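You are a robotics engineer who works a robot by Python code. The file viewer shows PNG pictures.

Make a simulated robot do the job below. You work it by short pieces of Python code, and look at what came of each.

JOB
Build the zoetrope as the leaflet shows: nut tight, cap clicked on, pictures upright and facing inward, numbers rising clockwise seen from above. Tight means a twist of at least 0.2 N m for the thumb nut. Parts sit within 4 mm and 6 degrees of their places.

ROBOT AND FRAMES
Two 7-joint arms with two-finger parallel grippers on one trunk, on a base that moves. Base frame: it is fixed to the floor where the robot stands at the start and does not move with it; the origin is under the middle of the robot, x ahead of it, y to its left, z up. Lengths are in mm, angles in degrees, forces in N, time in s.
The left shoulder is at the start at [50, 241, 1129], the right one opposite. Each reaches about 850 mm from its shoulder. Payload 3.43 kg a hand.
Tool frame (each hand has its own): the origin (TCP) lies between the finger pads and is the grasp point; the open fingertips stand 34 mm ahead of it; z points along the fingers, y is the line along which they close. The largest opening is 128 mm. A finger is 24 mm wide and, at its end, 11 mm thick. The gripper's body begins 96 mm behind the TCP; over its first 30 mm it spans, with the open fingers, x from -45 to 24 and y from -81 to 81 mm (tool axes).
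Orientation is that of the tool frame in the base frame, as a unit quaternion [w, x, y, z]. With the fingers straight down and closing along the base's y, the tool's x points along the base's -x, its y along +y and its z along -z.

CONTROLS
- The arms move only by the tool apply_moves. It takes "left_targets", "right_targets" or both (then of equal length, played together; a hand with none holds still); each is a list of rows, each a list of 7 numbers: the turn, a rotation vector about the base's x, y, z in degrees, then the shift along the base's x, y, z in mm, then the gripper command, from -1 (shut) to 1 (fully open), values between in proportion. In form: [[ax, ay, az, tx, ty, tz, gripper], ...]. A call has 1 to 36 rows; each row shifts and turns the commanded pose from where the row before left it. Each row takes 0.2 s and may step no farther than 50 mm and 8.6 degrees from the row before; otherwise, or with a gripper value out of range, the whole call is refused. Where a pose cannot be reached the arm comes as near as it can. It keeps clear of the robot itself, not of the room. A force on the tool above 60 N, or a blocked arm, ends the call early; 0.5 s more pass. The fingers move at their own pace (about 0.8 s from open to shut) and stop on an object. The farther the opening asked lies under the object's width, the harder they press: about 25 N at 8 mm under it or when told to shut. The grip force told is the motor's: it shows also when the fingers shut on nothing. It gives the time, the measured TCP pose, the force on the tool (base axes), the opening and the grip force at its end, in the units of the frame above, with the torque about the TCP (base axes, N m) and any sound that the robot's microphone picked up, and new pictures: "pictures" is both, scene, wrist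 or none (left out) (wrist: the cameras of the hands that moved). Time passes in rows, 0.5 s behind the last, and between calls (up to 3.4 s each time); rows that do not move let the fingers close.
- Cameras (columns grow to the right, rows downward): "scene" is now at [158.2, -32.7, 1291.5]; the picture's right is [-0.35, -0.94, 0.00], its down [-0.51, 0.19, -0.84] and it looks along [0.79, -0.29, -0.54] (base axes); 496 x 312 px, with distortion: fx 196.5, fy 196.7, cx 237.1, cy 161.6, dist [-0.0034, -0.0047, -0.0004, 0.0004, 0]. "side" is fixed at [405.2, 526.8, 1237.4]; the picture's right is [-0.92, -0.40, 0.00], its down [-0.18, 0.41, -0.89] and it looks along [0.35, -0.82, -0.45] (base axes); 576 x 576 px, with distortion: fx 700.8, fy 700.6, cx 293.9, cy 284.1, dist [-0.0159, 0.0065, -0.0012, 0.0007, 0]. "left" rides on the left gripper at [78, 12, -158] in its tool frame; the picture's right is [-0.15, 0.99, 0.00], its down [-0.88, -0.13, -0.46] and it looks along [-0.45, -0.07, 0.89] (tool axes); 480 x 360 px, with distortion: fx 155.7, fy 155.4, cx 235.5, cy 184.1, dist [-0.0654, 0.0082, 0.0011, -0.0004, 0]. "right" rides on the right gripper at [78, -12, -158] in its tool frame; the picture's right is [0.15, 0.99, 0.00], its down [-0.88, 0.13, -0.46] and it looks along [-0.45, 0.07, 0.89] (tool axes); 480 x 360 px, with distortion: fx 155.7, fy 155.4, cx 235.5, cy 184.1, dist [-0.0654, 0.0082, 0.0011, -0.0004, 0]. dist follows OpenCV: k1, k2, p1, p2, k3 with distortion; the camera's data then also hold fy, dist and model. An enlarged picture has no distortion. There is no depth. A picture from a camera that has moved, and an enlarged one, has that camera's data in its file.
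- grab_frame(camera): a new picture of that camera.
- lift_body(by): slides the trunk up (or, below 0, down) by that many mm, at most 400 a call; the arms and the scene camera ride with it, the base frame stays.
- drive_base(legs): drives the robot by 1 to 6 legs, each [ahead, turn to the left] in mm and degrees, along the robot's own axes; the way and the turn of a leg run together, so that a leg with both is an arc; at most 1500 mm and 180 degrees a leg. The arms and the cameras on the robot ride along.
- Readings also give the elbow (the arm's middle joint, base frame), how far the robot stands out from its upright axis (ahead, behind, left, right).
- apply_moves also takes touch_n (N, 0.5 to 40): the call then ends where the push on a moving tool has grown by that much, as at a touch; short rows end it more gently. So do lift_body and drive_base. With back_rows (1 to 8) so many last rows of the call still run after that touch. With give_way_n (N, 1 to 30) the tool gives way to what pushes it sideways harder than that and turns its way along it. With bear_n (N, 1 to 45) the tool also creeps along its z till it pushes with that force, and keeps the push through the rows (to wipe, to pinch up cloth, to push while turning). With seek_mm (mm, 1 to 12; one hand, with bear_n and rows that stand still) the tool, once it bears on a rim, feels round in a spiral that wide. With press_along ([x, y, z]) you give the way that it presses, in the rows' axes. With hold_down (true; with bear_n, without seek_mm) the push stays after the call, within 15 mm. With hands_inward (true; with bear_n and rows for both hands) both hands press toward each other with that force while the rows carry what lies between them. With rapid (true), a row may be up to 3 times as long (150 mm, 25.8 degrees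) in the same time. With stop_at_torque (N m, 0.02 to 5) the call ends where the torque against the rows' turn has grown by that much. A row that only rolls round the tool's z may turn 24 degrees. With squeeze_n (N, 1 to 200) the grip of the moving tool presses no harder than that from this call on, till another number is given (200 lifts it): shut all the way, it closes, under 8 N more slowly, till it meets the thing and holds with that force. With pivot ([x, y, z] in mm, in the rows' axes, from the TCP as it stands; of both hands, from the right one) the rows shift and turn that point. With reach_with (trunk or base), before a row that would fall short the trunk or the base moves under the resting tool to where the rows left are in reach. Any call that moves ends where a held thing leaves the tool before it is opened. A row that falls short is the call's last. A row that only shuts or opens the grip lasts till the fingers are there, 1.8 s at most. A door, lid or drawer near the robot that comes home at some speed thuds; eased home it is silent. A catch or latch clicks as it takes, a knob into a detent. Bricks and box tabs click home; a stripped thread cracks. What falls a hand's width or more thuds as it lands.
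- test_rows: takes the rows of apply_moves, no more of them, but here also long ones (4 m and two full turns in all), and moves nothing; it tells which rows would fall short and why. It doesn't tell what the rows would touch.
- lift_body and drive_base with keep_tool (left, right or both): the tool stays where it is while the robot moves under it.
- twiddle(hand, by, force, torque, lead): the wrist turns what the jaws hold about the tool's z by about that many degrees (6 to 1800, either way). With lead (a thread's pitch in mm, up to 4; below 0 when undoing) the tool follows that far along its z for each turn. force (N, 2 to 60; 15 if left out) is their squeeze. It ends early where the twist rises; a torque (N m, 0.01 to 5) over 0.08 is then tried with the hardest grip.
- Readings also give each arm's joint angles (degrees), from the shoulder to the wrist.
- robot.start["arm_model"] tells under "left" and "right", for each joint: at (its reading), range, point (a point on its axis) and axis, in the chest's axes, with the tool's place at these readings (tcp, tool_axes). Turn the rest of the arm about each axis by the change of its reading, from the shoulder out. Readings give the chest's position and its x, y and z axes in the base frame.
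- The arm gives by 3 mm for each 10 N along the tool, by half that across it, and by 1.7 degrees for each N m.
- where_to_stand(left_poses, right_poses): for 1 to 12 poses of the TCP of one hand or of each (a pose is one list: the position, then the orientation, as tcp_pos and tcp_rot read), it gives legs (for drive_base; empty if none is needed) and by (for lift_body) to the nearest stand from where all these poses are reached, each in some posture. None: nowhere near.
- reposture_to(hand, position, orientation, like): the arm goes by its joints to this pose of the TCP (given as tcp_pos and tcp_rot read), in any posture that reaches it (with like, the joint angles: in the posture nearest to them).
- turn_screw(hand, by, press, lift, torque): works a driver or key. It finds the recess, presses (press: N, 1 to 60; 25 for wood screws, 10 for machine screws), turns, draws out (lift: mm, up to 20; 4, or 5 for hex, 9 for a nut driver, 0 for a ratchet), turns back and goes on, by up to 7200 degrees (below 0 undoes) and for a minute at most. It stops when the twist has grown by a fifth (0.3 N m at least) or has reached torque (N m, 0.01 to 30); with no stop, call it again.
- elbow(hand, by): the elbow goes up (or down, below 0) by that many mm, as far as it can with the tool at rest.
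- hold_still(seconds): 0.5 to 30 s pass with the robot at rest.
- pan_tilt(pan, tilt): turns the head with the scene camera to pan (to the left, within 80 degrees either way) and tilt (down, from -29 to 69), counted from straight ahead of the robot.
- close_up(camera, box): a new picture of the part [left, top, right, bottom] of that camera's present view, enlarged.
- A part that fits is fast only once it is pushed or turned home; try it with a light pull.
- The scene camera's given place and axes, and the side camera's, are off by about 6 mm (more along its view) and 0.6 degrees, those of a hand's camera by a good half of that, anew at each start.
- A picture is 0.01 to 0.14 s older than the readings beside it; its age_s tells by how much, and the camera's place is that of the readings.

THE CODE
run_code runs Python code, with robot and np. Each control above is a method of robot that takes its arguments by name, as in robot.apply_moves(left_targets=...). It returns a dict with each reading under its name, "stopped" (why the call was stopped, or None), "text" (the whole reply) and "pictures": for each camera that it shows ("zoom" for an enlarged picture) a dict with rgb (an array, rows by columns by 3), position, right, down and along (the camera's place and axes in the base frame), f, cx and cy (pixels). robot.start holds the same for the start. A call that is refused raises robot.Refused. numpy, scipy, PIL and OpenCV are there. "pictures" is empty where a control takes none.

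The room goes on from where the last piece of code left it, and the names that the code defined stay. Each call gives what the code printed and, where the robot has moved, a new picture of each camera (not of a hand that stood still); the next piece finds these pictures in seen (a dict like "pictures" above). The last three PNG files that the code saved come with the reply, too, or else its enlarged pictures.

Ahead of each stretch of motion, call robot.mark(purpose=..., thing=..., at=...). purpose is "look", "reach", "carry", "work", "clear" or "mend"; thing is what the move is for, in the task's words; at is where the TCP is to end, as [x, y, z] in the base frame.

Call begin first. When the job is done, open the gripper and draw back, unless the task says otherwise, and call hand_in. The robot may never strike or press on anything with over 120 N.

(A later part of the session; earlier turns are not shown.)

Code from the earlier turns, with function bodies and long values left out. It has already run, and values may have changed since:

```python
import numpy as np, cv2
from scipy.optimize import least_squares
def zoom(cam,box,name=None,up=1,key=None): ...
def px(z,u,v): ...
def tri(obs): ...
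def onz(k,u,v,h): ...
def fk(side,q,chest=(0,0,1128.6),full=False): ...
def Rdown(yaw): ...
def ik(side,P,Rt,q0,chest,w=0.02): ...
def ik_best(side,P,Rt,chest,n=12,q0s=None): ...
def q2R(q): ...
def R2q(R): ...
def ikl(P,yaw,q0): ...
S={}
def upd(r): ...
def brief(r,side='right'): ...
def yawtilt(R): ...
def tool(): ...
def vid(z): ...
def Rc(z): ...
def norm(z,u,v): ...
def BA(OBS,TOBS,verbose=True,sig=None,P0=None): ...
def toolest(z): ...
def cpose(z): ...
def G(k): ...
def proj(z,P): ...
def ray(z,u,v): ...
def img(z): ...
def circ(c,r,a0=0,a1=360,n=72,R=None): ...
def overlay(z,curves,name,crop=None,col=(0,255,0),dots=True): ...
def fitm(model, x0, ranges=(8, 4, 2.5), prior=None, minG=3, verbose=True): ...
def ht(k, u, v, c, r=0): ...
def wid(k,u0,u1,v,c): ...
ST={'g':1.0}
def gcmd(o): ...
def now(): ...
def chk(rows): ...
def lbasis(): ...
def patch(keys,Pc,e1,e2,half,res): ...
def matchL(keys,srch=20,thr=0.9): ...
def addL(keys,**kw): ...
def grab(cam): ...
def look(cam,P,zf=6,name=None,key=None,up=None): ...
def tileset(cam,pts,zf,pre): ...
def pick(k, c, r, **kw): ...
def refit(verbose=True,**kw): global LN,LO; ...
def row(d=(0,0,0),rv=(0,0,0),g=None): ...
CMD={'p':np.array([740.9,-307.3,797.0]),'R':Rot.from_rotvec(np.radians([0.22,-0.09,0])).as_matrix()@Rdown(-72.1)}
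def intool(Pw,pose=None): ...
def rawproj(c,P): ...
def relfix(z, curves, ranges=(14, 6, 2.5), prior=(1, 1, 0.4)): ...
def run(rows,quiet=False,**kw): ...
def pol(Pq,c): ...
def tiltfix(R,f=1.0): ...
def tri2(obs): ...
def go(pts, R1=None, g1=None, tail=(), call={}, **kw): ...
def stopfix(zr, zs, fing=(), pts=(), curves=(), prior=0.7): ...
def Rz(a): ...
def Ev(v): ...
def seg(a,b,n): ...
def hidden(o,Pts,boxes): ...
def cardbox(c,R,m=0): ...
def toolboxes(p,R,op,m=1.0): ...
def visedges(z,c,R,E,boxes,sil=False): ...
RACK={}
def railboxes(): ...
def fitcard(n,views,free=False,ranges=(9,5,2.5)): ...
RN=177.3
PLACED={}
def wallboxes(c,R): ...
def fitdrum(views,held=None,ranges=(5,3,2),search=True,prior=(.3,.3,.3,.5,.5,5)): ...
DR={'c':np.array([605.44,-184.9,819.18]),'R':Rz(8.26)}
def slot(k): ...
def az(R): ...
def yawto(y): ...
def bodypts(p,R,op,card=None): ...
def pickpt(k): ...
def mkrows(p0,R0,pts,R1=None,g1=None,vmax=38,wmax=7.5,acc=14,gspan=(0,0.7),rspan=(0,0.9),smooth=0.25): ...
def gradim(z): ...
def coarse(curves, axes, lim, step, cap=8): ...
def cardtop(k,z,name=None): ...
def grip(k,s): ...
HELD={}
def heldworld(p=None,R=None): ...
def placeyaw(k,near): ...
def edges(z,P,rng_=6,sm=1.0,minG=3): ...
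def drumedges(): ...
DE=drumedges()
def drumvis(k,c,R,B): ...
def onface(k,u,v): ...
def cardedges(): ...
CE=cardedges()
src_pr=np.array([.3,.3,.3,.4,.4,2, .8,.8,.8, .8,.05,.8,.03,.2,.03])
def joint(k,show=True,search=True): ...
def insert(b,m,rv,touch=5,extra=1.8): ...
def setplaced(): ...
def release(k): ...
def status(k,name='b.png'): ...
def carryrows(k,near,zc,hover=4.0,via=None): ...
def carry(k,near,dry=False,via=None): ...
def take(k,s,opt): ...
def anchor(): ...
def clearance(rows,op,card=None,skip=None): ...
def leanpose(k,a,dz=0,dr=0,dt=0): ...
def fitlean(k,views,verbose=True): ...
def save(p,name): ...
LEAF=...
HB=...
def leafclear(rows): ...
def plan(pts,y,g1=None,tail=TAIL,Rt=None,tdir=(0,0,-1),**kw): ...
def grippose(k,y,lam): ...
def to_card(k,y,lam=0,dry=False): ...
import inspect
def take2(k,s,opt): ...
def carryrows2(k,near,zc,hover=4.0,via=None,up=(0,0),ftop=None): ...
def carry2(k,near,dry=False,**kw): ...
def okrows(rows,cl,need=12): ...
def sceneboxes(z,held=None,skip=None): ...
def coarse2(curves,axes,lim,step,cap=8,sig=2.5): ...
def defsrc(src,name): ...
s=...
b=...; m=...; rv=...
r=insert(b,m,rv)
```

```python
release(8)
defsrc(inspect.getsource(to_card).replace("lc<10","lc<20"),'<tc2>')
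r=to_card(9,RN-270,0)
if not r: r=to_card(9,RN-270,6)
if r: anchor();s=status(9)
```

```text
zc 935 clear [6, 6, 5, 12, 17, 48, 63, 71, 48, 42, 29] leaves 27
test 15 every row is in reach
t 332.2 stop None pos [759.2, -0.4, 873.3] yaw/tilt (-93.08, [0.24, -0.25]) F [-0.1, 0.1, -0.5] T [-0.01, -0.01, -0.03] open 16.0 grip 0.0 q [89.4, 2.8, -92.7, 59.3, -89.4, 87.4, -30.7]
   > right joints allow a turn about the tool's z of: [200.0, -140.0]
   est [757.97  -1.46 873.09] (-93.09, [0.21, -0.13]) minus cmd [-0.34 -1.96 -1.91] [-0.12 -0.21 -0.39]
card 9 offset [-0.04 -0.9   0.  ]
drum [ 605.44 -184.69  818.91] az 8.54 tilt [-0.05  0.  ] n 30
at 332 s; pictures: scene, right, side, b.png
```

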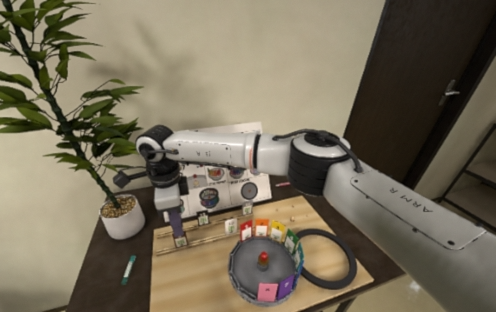

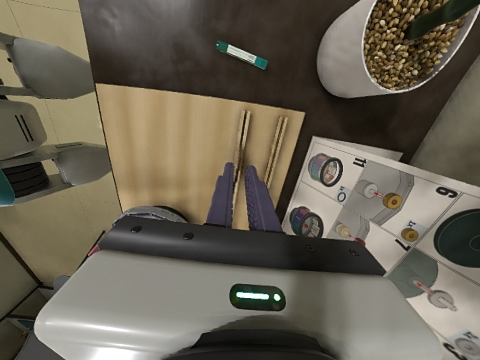

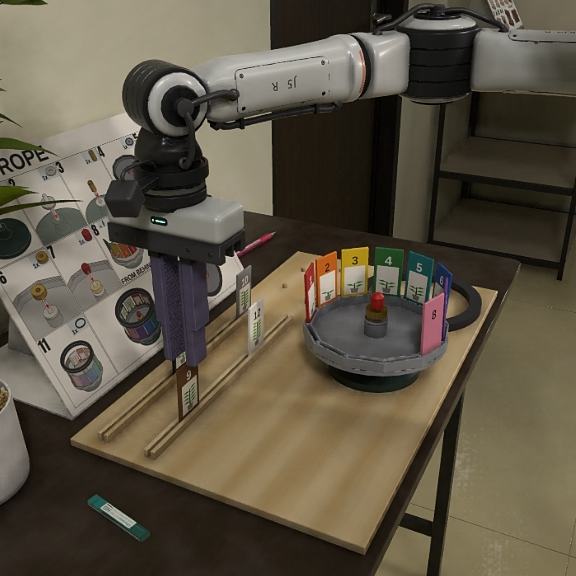

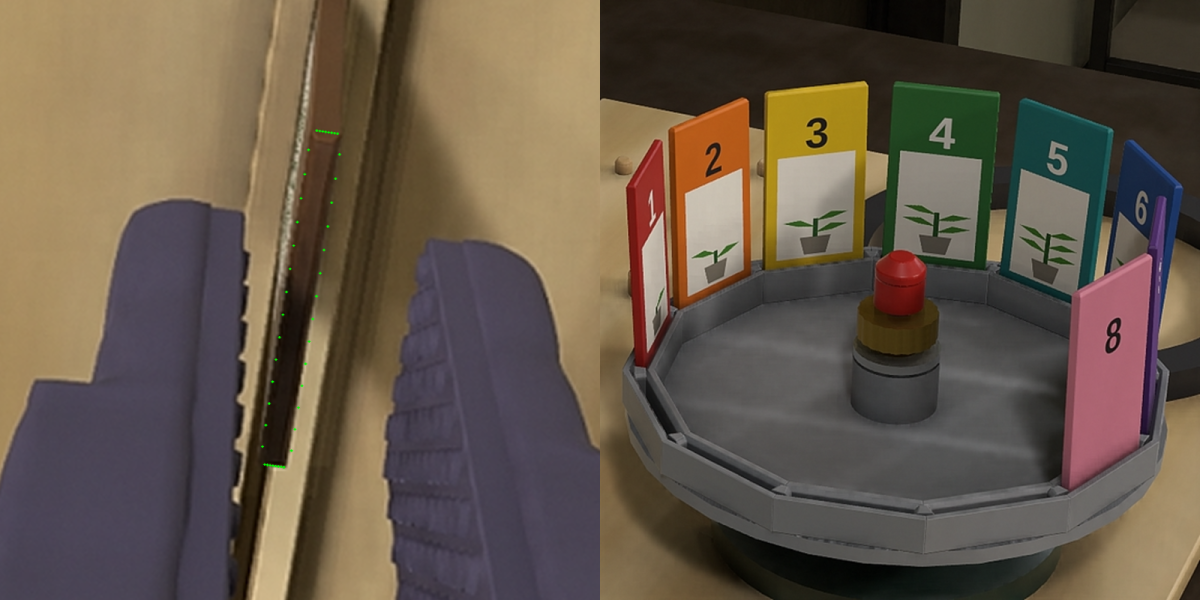

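```python
r=take2(9,s,'A')
r=carry2(9,38.5)
if isinstance(r,dict): b,m,rv=joint(9)
```

```text
pick shift [0.3  1.06 0.  ] 35.6 [0.07 0.13 0.23]
t 334.2 stop None pos [758.4, 1.2, 836.3] yaw/tilt (-92.59, [-0.08, -0.08]) F [0.9, 0.3, -0.3] T [-0.02, -0.14, -0.02] open 2.0 grip 24.8 q [86.0, 2.2, -94.2, 57.7, -91.0, 84.1, -31.8]
   > right joints allow a turn about the tool's z of: [200.0, -140.0]
   est [758.71   0.21 837.07] (-92.64, [0.06, 0.03]) minus cmd [ 0.1  -1.35 -2.33] [-0.04 -0.19 -0.17]
held [-1.03  0.   40.47]
yaw 38.5 zc 935 clear [58, 59, 62, 66, 67, 68, 74, 80, 88, 93, 84, 75, 66, 55, 48, 43, 41, 40, 38, 23, 7, 6, 6, 6, 5, 4] leaves 9
test 26 every row is in reach
NOT RUN
at 334 s; pictures: scene, right, side, 744_zoom.png
```

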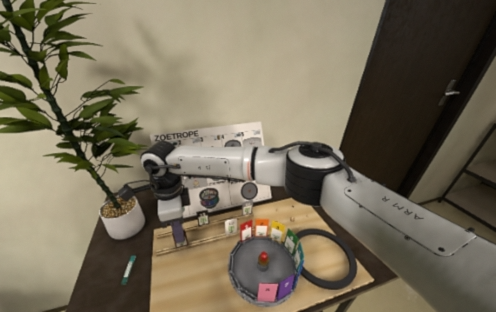

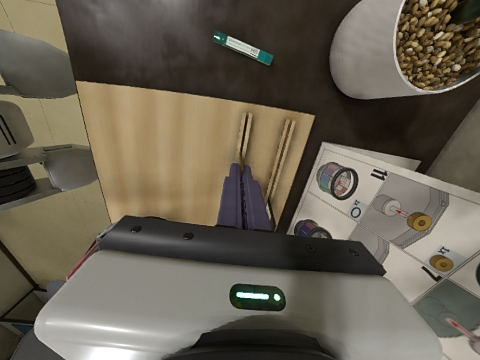

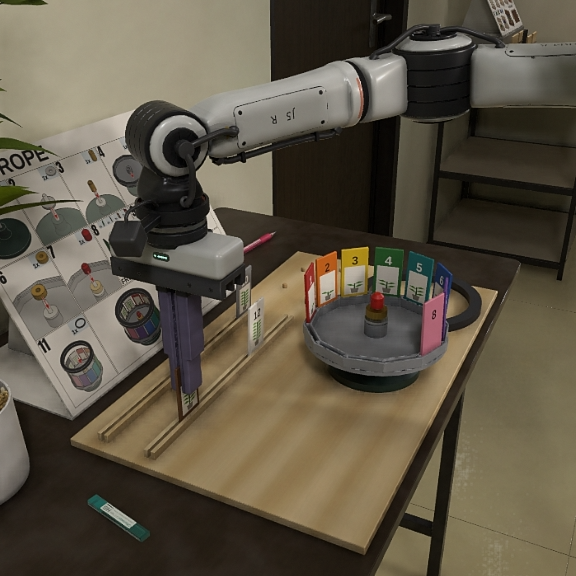

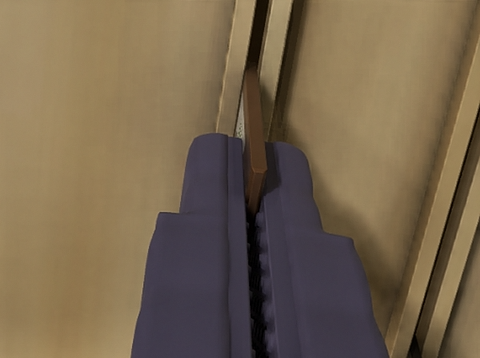

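```python
rows=carry2(9,38.5,dry=True,up=(-40,-30))
if leafclear(rows)>=18:
    r=carry2(9,38.5,up=(-40,-30))
    if isinstance(r,dict): b,m,rv=joint(9)
```

```text
yaw 38.5 zc 935 clear [58, 59, 62, 67, 80, 86, 90, 89, 83, 76, 69, 62, 57, 52, 46, 43, 41, 40, 40, 33, 20, 7, 6, 6, 6, 5, 4] leaves 9
test 27 every row is in reach
NOT RUN
at 334 s; pictures: scene, side
```

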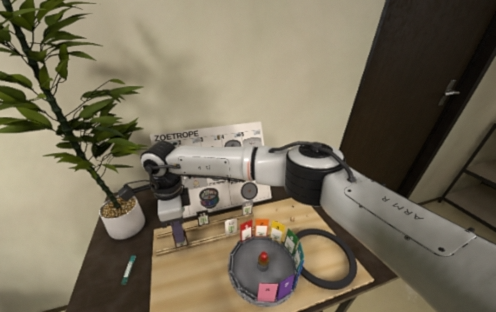

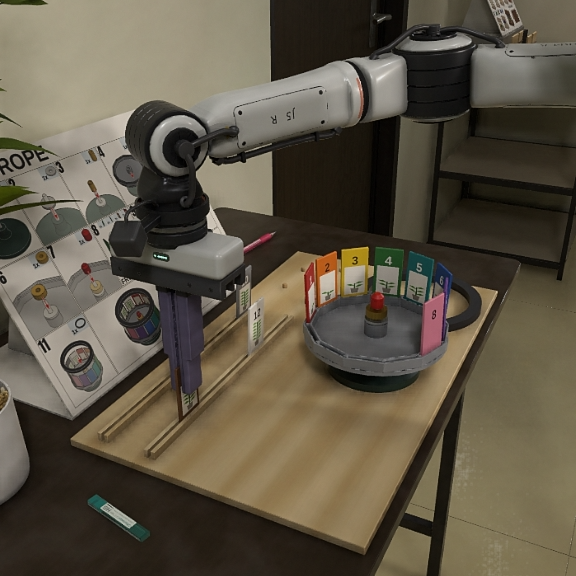

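```python
print([leafclear(rows[:i+1]) for i in range(8)])
def leafrow(rows):
    p=CMD['p'].copy();R=CMD['R'].copy();o=[]
    for w in [row()]+rows[:8]:
        p=p+np.array(w[3:6]);R=Ev(np.array(w[:3]))@R;Q=(LEAF-p)@R
        d=[np.linalg.norm(np.maximum(np.abs(Q-c)-hs,0),axis=1).min() for c,hs in HB];o.append((round(min(d)),int(np.argmin(d))))
    return o
print(leafrow(rows))
look('scene',[812,57,1025],4,'a.png','lf')
```

```text
[9, 9, 9, 9, 9, 9, 9, 9]
[(9, 3), (11, 3), (23, 3), (34, 2), (43, 0), (52, 0), (49, 0), (50, 0), (59, 0)]
at 334 s; pictures: a.png
```

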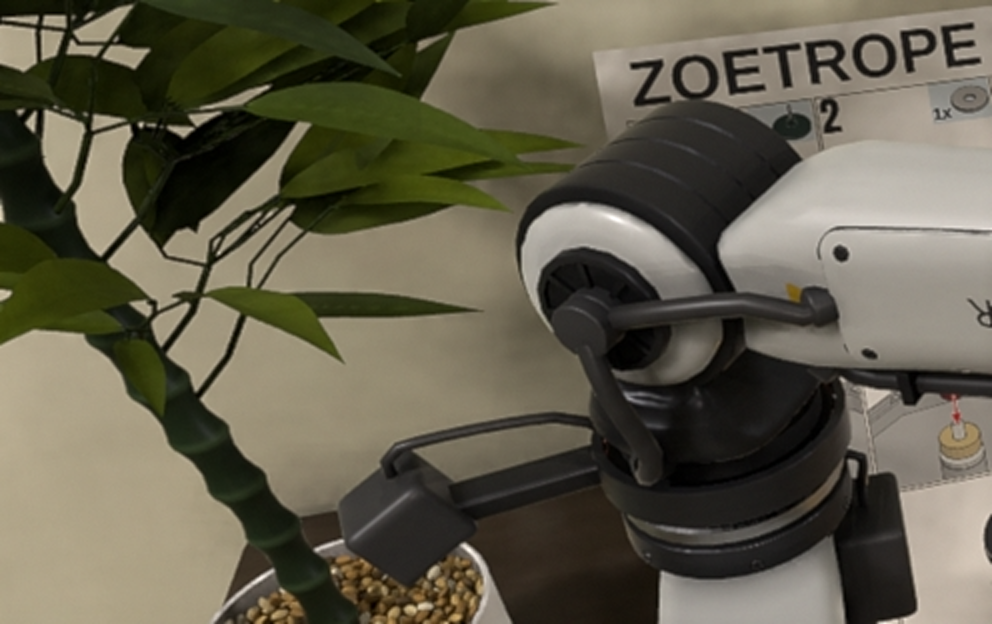

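```python
defsrc(inspect.getsource(carry2).replace("lc<10","lc<min(10,leafclear([row()]))"),'<c3>')
r=carry2(9,38.5,up=(-40,-30))
if isinstance(r,dict): b,m,rv=joint(9)
```

```text
yaw 38.5 zc 935 clear [58, 59, 62, 67, 80, 86, 90, 89, 83, 76, 69, 62, 57, 52, 46, 43, 41, 40, 40, 33, 20, 7, 6, 6, 6, 5, 4] leaves 9
test 27 every row is in reach
t 339.7 stop None pos [554.1, -122.8, 901.0] yaw/tilt (38.17, [-0.04, 0.11]) F [0.4, -0.9, 0.0] T [-0.02, -0.01, -0.01] open 1.8 grip 25.3 q [90.7, 38.9, -88.4, 125.8, -88.3, 91.3, -131.4]
   > right joints allow a turn about the tool's z of: [300.0, -40.0]
   est [ 553.94 -121.91  900.9 ] (38.19, [-0.08, 0.13]) minus cmd [-0.81  0.85 -0.44] [ 0.13  0.13 -0.35]
drum [ 605.51 -184.68  819.05] az 8.56 tilt [0.14 0.03] n 23
coarse [-1.5 -0.  -0.3] 2.08
drum [ 605.77 -184.7   818.89] az 8.70 tilt [0.11 0.09] | tool d [-1.53 -0.08 -0.22] | held [-0.94  0.11 39.94] [ 0.   -0.34  0.  ] | med 0.35
card foot in slot frame (inward, along, up) [-2.63 -1.25  3.84] turn needed [-0.43  0.3   0.51]
at 340 s; pictures: scene, right, side, a.png
```

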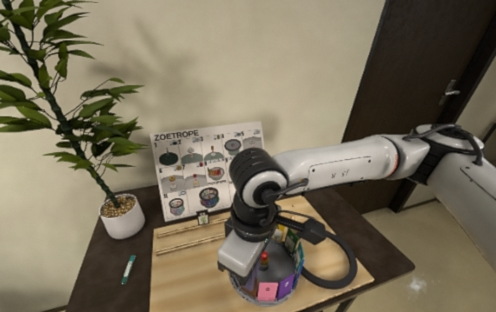

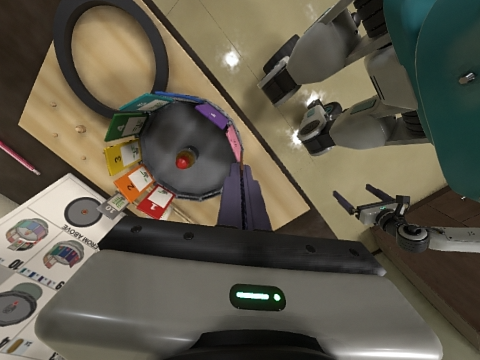

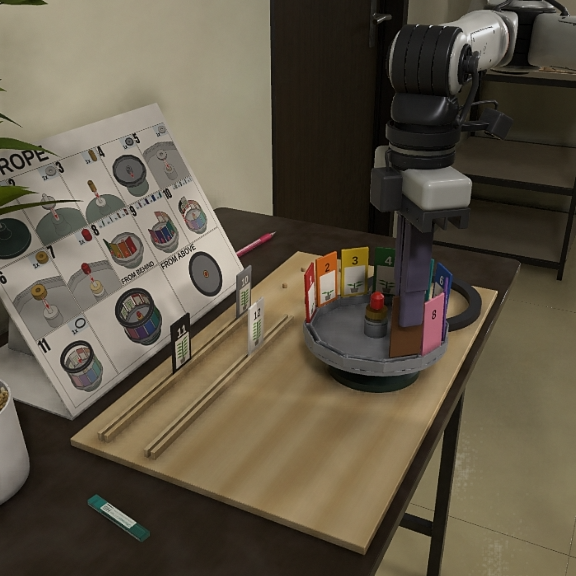

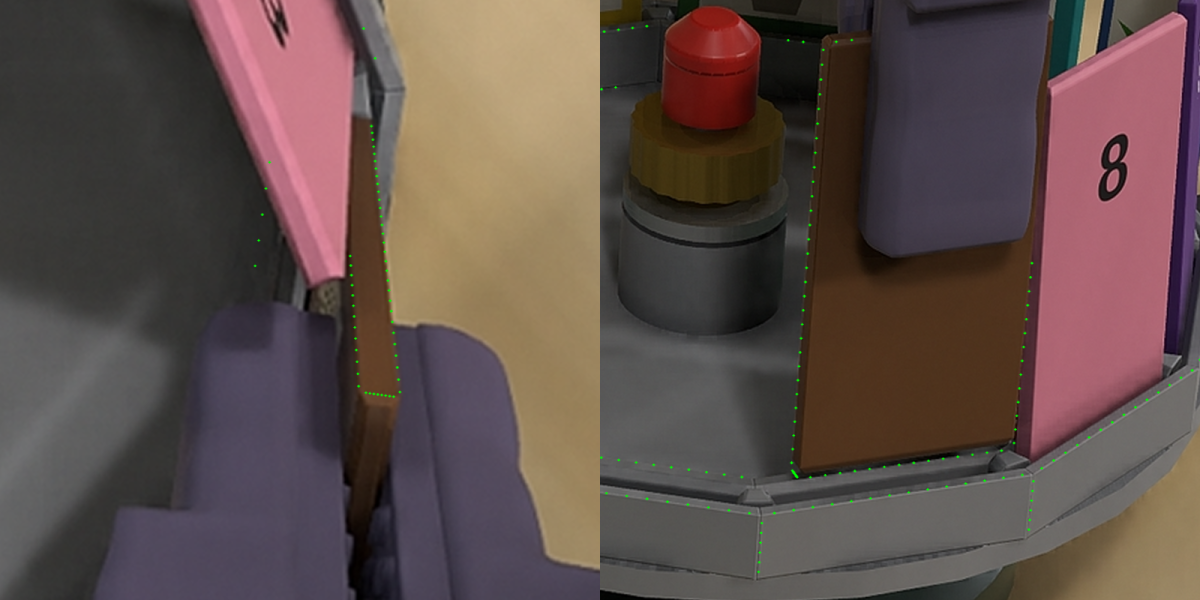

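```python
def drumcheck(ks,name='b.png',half=300):
    ims=[]
    for kk in ks:
        mm=slot(kk)[0] if kk>0 else DR['c']+[0,0,35];look('right',mm,6,None,'e%d'%kk)
        ims.append(cv2.resize(overlay('e%d'%kk,[DR['c']+e[0]@DR['R'].T for e in DE]+[np.array([605.7,-184.6,860.5])+4.2*np.c_[np.cos(np.arange(0,6.3,.3)),np.sin(np.arange(0,6.3,.3)),0*np.arange(0,6.3,.3)]],None,(mm,half)),(600,600)))
    save(np.vstack([np.hstack(ims[:2]),np.hstack(ims[2:4])]),name)
drumcheck([8,11,0,4])
```

```text
at 340 s; pictures: b.png
```

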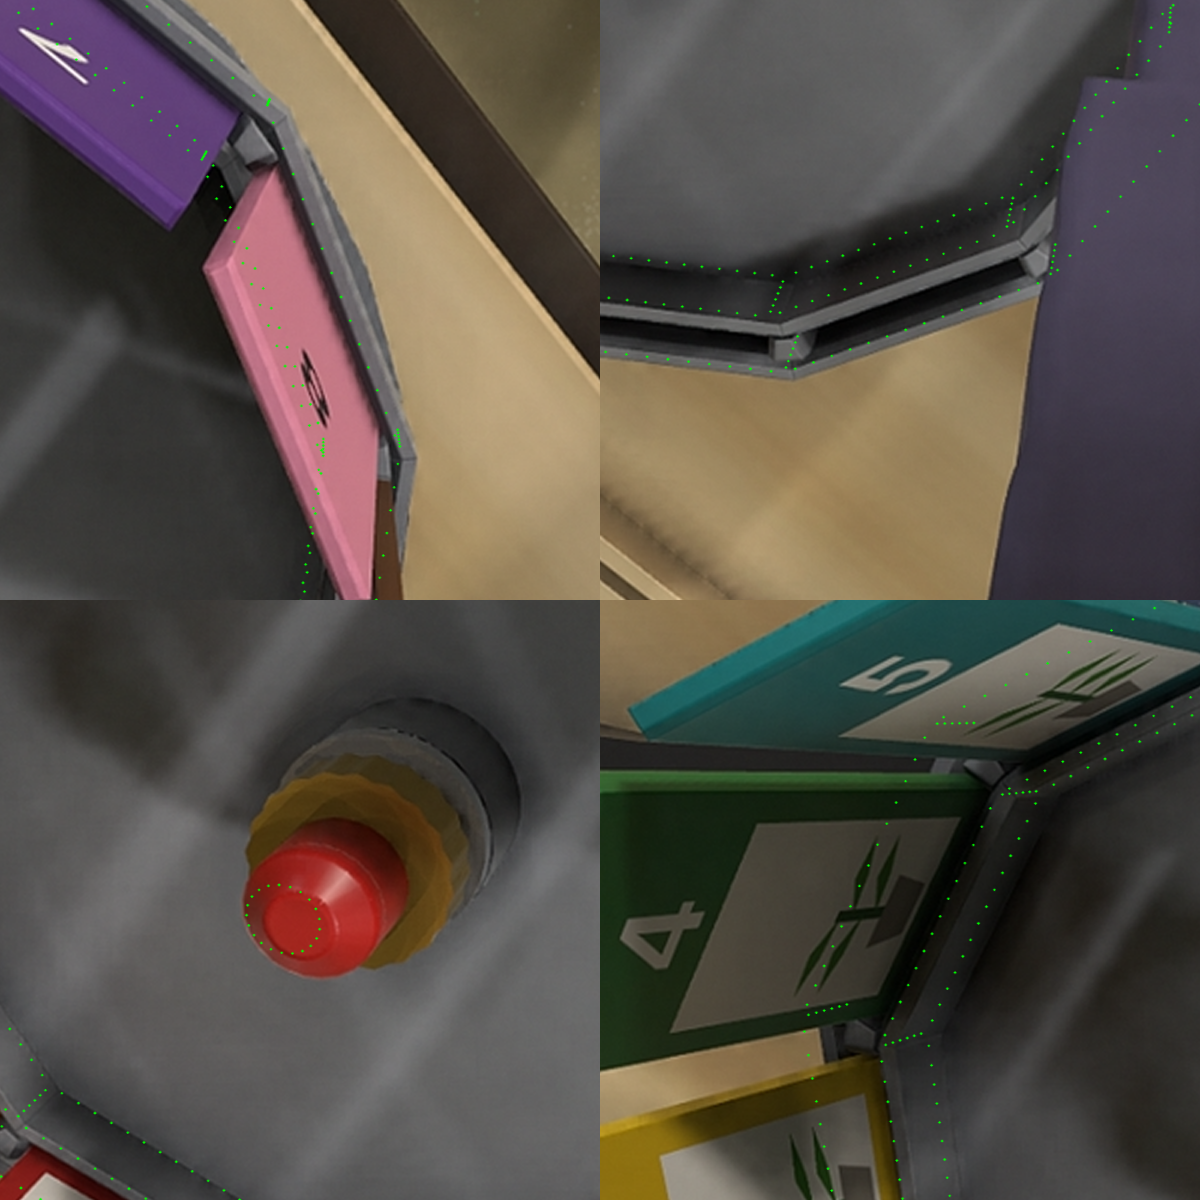

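```python
def redmask(k):
    im=img(G(k)).astype(float);return (im[...,0]>1.9*im[...,1])&(im[...,0]>1.9*im[...,2])&(im[...,0]>45)&(im[...,1]<1.35*im[...,2]+8)
from scipy.spatial import ConvexHull
from scipy import ndimage as ndi
th=np.arange(0,6.283,0.15)
def cappts(q): # r, z shoulder, r top, z top, z bottom
    return np.vstack([np.c_[605.7+r_*np.cos(th),-184.6+r_*np.sin(th),0*th+z_] for r_,z_ in((q[0],q[1]),(q[2],q[3]),(q[0],q[4]))])
DIRS=np.c_[np.cos(np.arange(24)*np.pi/12),np.sin(np.arange(24)*np.pi/12)]
def capsupport(k):
    M=ndi.binary_opening(redmask(k),iterations=2);L,n=ndi.label(M);u=proj(k,np.array([[605.7,-184.6,854.]]))[0]
    lab=L[int(u[1])-12:int(u[1])+12,int(u[0])-12:int(u[0])+12];lab=np.bincount(lab[lab>0]).argmax();yy,xx=np.nonzero(L==lab)
    return (np.c_[xx,yy]@DIRS.T).max(0)+0.5
look('side',[605.7,-184.6,854],6,None,'cap_s');hs_=capsupport('cap_s');hr_=capsupport('e0')
def f(y): return np.r_[(proj('cap_s',cappts(y[:5])+[y[5],0,0])@DIRS.T).max(0)-hs_,(proj('e0',cappts(y[:5])-[y[6],y[7],0])@DIRS.T).max(0)-hr_]
so=least_squares(f,[7.5,856,4,860.5,845,0,0,0],loss='soft_l1');print(so.x.round(2),np.abs(so.fun).mean().round(2));CAPQ=so.x[:5]
print('tool would be',ST['p']+[so.x[6],so.x[7],0])
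```

```text
[  7.82 855.99   4.49 860.1  843.14   0.04   0.25  -1.95] 0.71
tool would be [ 552.65826522 -123.93854334  900.6777663 ]
at 340 s; pictures: 765_zoom.png
```

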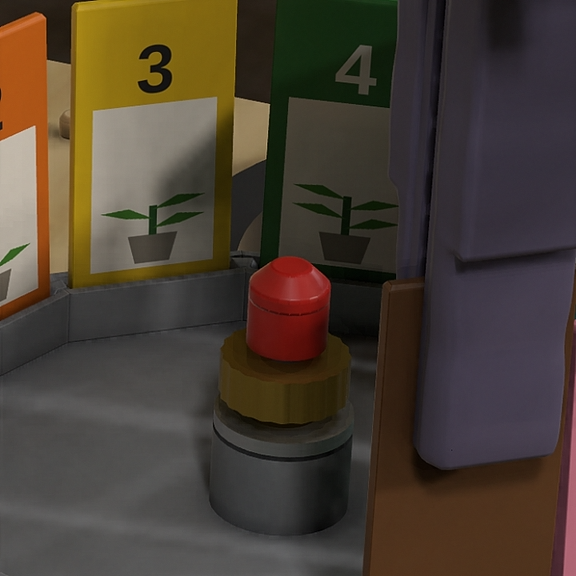

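```python
def capfix():
    look('right',[605.7,-184.6,854],6,None,'cap_r');h=capsupport('cap_r');P=cappts(CAPQ)
    so=least_squares(lambda y:(proj('cap_r',P-[y[0],y[1],0])@DIRS.T).max(0)-h,[0,0],loss='soft_l1')
    d=np.array([605.7,-184.6,854])-cpose(G('cap_r'))[0];d/=np.linalg.norm(d);u=np.cross(d,[1,0,0.]);u/=np.linalg.norm(u)
    return np.r_[so.x,0],[d,u,np.cross(d,u)],np.abs(so.fun).mean()
src=inspect.getsource(joint)
i0=src.index("    x[6:9],sc_=coarse2");i1=src.index("\n",i0)
src=src[:i0]+"""    d0,ax,ce=capfix()
    if ce>2: print('cap outline poor',ce);d0,ax,lim=np.zeros(3),np.eye(3),[2.7,2.7,2.7]
    else: lim=[2.7,0.6,0.6]
    x[6:9]=d0;s_,sc_=coarse2([(z,P,-1,1) for z,P in sel(lambda v:v[0]=='d' and v[1][2]=='r')]+[(z,P,1,1.5) for z,P in sel(lambda v:v[0]=='c' and v[1][2]=='s')],ax,lim,0.3);x[6:9]+=s_;print('cap',d0.round(1),round(ce,2),'coarse',x[6:9].round(1),round(sc_,2))"""+src[i1:]
src=src.replace("for rg in(7,4,2.5):","for rg in(5,3.5,2.5):")
defsrc(src,'<joint3>');src_pr[6:9]=1.2
def sceneboxes(z,held=None,skip=None):
    z=G(z);B=[(c,R,hs+[2.5,0.4,0]) for c,R,hs in [cardbox(*v,0.8) for k,v in PLACED.items() if k!=skip]]+[cardbox(*v,0.8) for k,v in RACK.items() if k!=skip]
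    B+=[(DR['c']+[0,0,7],np.eye(3),np.array([14,14,19.])),(DR['c']+[0,0,32],np.eye(3),np.array([8,8,9.]))]+toolboxes(ST['p'],ST['R'],S['right_opening'])
    if held is not None: B.append(cardbox(*held,1.0))
    return B
anchor();HELD['c']=np.array([-1.0,0,40.]);HELD['R']=Rdown(RN-270).T@Rz(RN)
b,m,rv=joint(9);drumcheck([8,11,0,4])
```

```text
drum [ 605.7  -185.2   818.78] az 8.09 tilt [0.12 0.14] n 21
cap [-1.4 -2.1  0. ] 0.69 coarse [-1.  -2.7 -0.1] 2.34
drum [ 605.63 -185.2   818.76] az 8.04 tilt [0.25 0.29] | tool d [-0.69 -2.66 -1.25] | held [-0.91  0.16 38.68] [0.   0.09 0.  ] | med 0.29
card foot in slot frame (inward, along, up) [-0.39 -3.05  4.29] turn needed [-0.36  0.1  -0.15]
at 340 s; pictures: a.png, b.png
```

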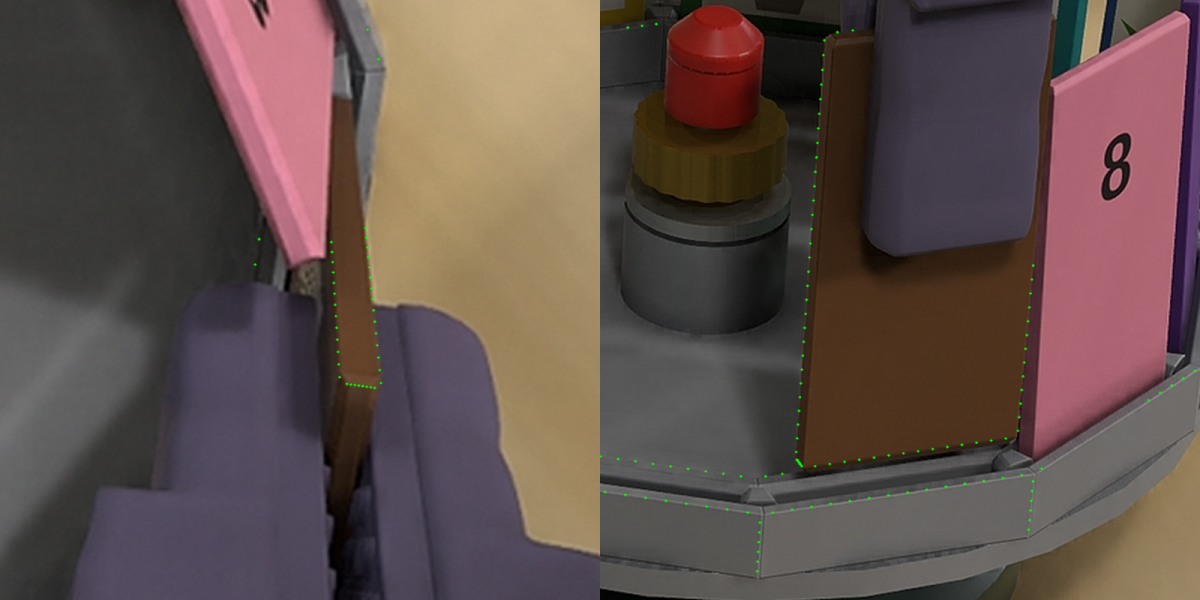

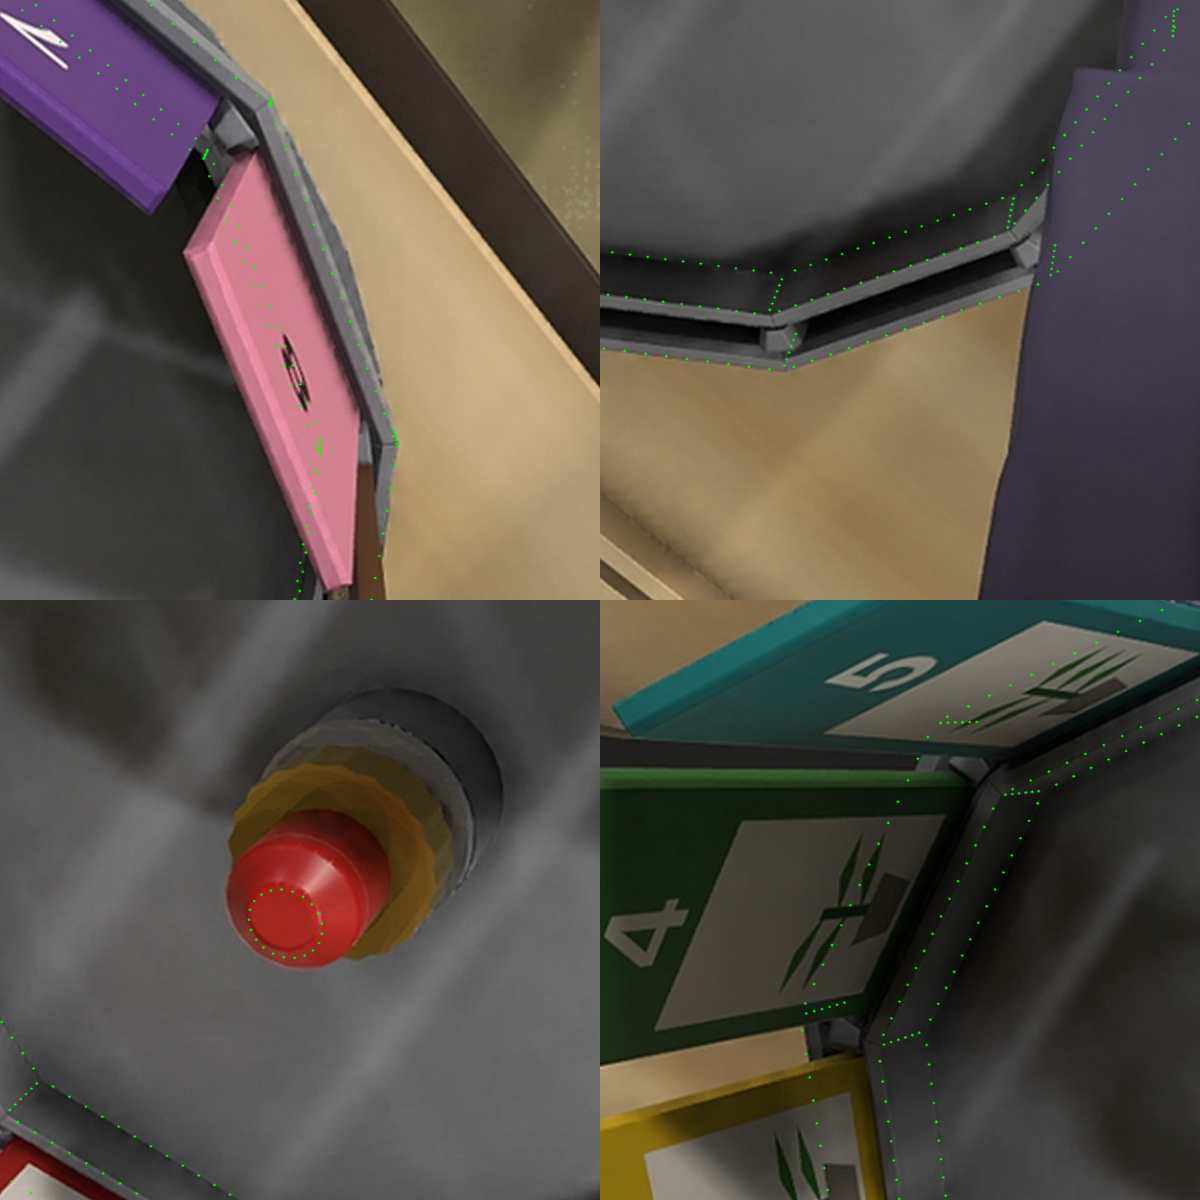

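```python
def divpts():
    return [np.array([DR['c']+DR['R']@Rz(15+30*k)@[r_,0,0] for r_ in (77.65,80.2,82.8,85.4,88)]) for k in range(12)]
look('side',m+[0,0,5],6,None,'d_s',up=2)
cc,cR=heldworld()
a=overlay('d_s',divpts()+[cc+e[0]@cR.T for e in CE[:12]],'a.png')
```

```text
at 340 s; pictures: a.png
```

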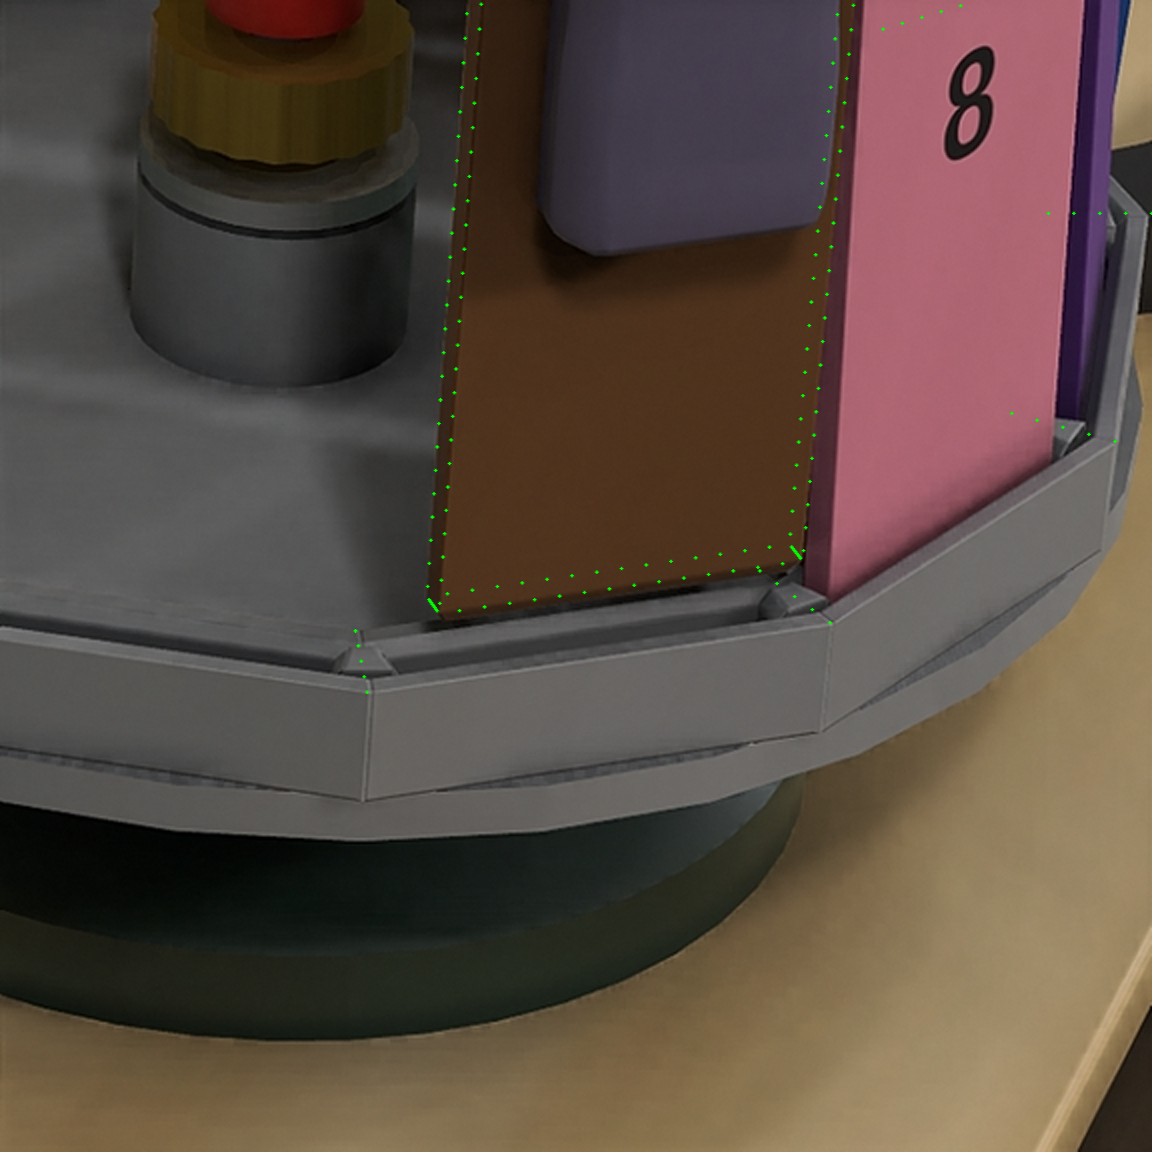

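```python
r=insert(b,m,rv)
look('side',m+[0,0,30],5,'a.png','c_s2')
```

```text
t 342.1 stop None pos [556.8, -120.5, 882.5] yaw/tilt (38.07, [-0.15, 0.07]) F [0.0, -1.0, 1.3] T [-0.02, 0.0, 0.0] open 1.8 grip 25.2 q [88.6, 38.5, -90.0, 125.2, -91.3, 89.8, -131.7]
   > right joints allow a turn about the tool's z of: [300.0, -40.0]
   est [ 556.27 -120.42  882.78] (38.07, [-0.07, 0.09]) minus cmd [-1.18  0.49 -0.45] [ 0.31  0.06 -0.35]
went down 16.9 of 16.3
at 342 s; pictures: scene, right, side, a.png
```

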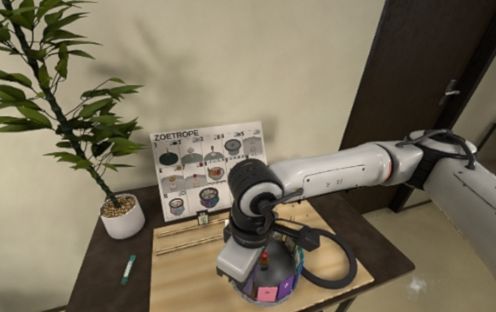

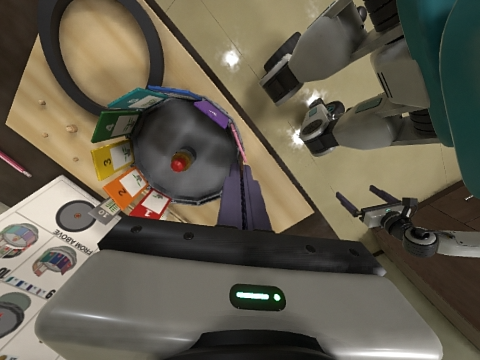

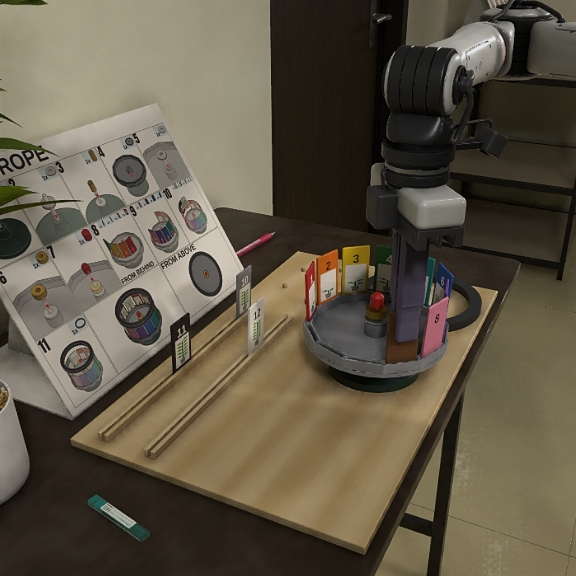

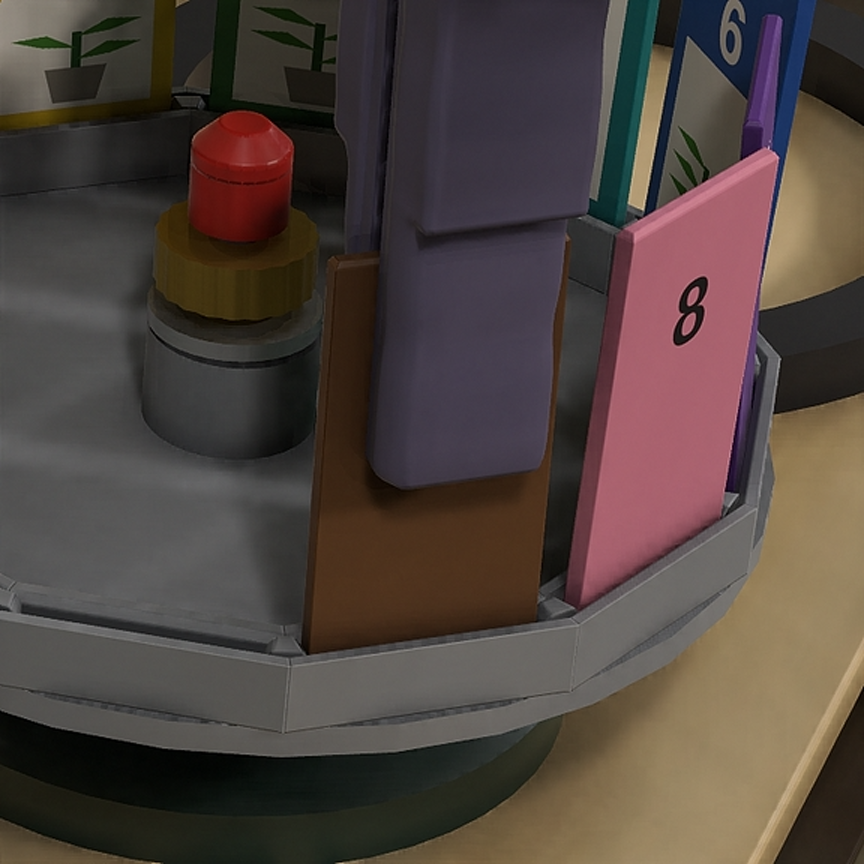

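```python
release(9)
r=to_card(10,RN-270,0)
if r: anchor();s=status(10)
```

```text
zc 945 clear [6, 6, 6, 17, 26, 27, 34, 39, 24, 17, 16, 14, 13, 19, 32, 48, 53, 47, 31] leaves 172
test 23 every row is in reach
t 347.9 stop None pos [805.0, -225.8, 872.0] yaw/tilt (-92.84, [-0.07, 0.41]) F [-0.6, 1.3, 0.0] T [0.0, -0.01, -0.01] open 15.8 grip 0.1 q [89.2, 29.0, -91.7, 62.5, -89.4, 87.7, -53.9]
   > right joints allow a turn about the tool's z of: [220.0, -110.0]
   est [ 804.92 -225.76  873.28] (-92.84, [-0.01, 0.42]) minus cmd [-2.58  0.01 -1.72] [ 0.42  0.01 -0.14]
card 10 offset [-0.88  0.34 -0.03]
drum [ 605.5  -185.03  818.94] az 8.56 tilt [0.15 0.11] n 24
at 348 s; pictures: scene, right, side, b.png
```

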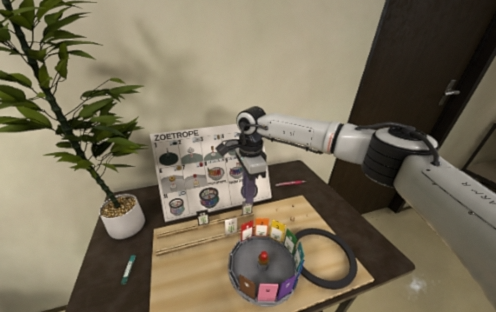

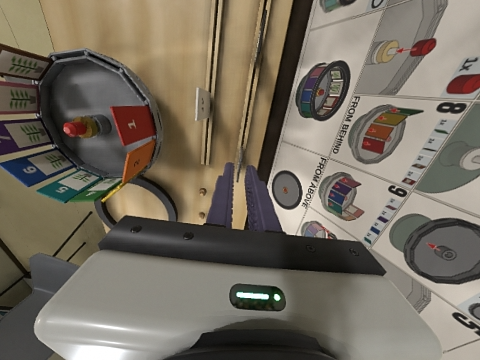

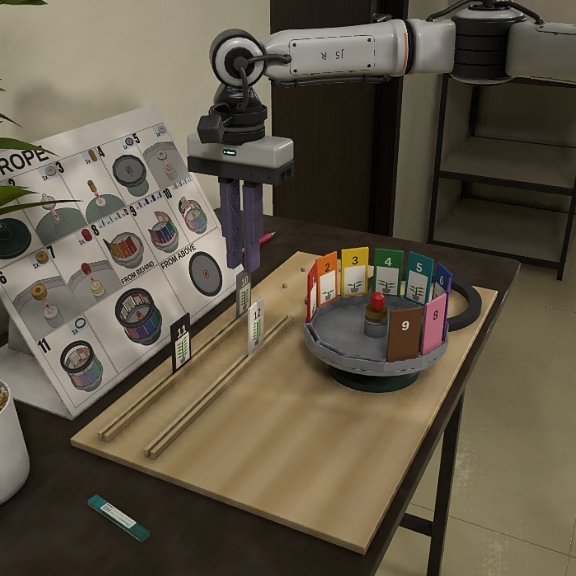

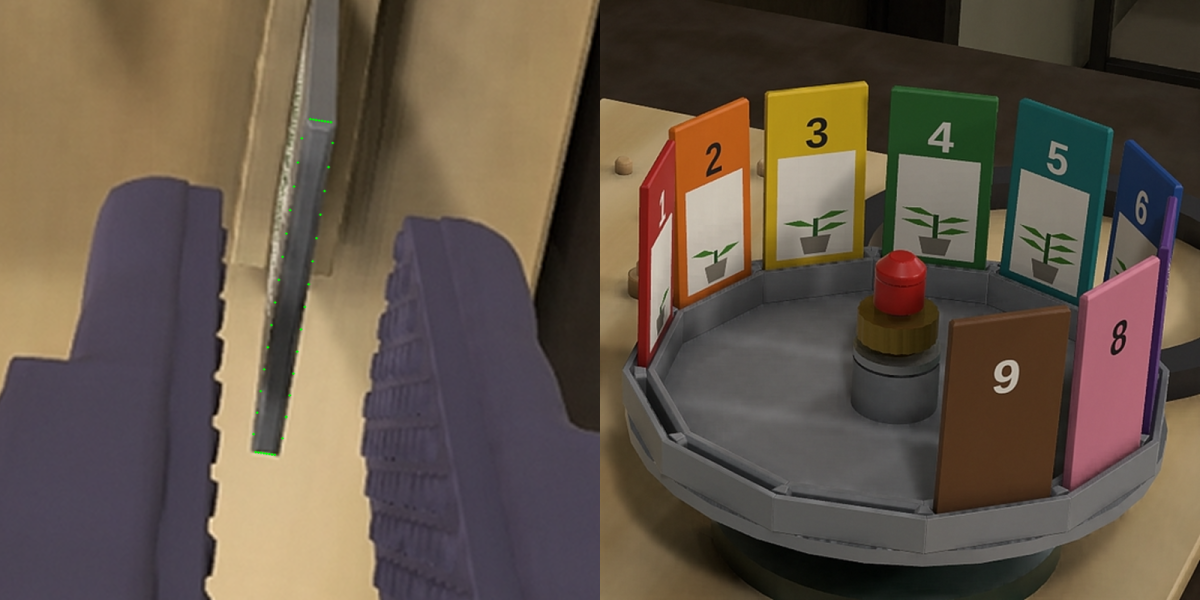

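```python
r=take2(10,s,'A')
r=carry2(10,8.5)
if isinstance(r,dict): b,m,rv=joint(10);drumcheck([9,12,0,5])
```

```text
pick shift [1.69 0.33 0.  ] 35.8 [-0.25 -0.01  0.08]
t 349.8 stop None pos [807.5, -224.6, 838.2] yaw/tilt (-92.75, [0.23, -0.41]) F [-0.1, 0.9, 0.0] T [-0.01, -0.01, -0.01] open 2.0 grip 25.0 q [86.0, 28.0, -92.8, 61.1, -91.3, 84.2, -54.1]
   > right joints allow a turn about the tool's z of: [220.0, -110.0]
   est [ 807.9  -225.35  837.92] (-92.85, [0.25, -0.33]) minus cmd [-1.29  0.1  -1.3 ] [-0.08 -0.25 -0.23]
held [-0.14  0.   41.01]
yaw 8.6 zc 980 clear [61, 62, 65, 70, 73, 78, 66, 58, 51, 33, 17, 12, 13, 14, 22, 39, 22, 6, 6, 6, 6, 6, 5, 4] leaves 167
test 24 every row is in reach
t 354.9 stop None pos [592.8, -107.5, 900.2] yaw/tilt (8.26, [-0.34, -0.02]) F [0.8, -0.2, 0.7] T [-0.02, 0.01, -0.01] open 1.8 grip 24.8 q [90.7, 34.3, -88.1, 116.2, -88.2, 91.8, -106.6]
   > right joints allow a turn about the tool's z of: [280.0, -60.0]
   est [ 592.12 -106.94  900.75] (8.3, [-0.36, 0.01]) minus cmd [-1.44 -1.08 -1.08] [ 0.12  0.21 -0.26]
drum [ 606.02 -186.18  818.32] az 8.21 tilt [0.11 0.16] n 15
cap [-0.3 -0.5  0. ] 1.02 coarse [ 0.1 -0.9  0.9] 2.35
drum [ 606.06 -186.21  818.26] az 8.24 tilt [0.11 0.19] | tool d [ 0.22 -1.25  0.3 ] | held [-0.08  0.02 40.64] [0.  0.3 0. ] | med 0.3
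card foot in slot frame (inward, along, up) [ 0.73 -3.02  4.38] turn needed [-0.15 -0.54 -0.06]
at 355 s; pictures: scene, right, side, a.png, b.png
```

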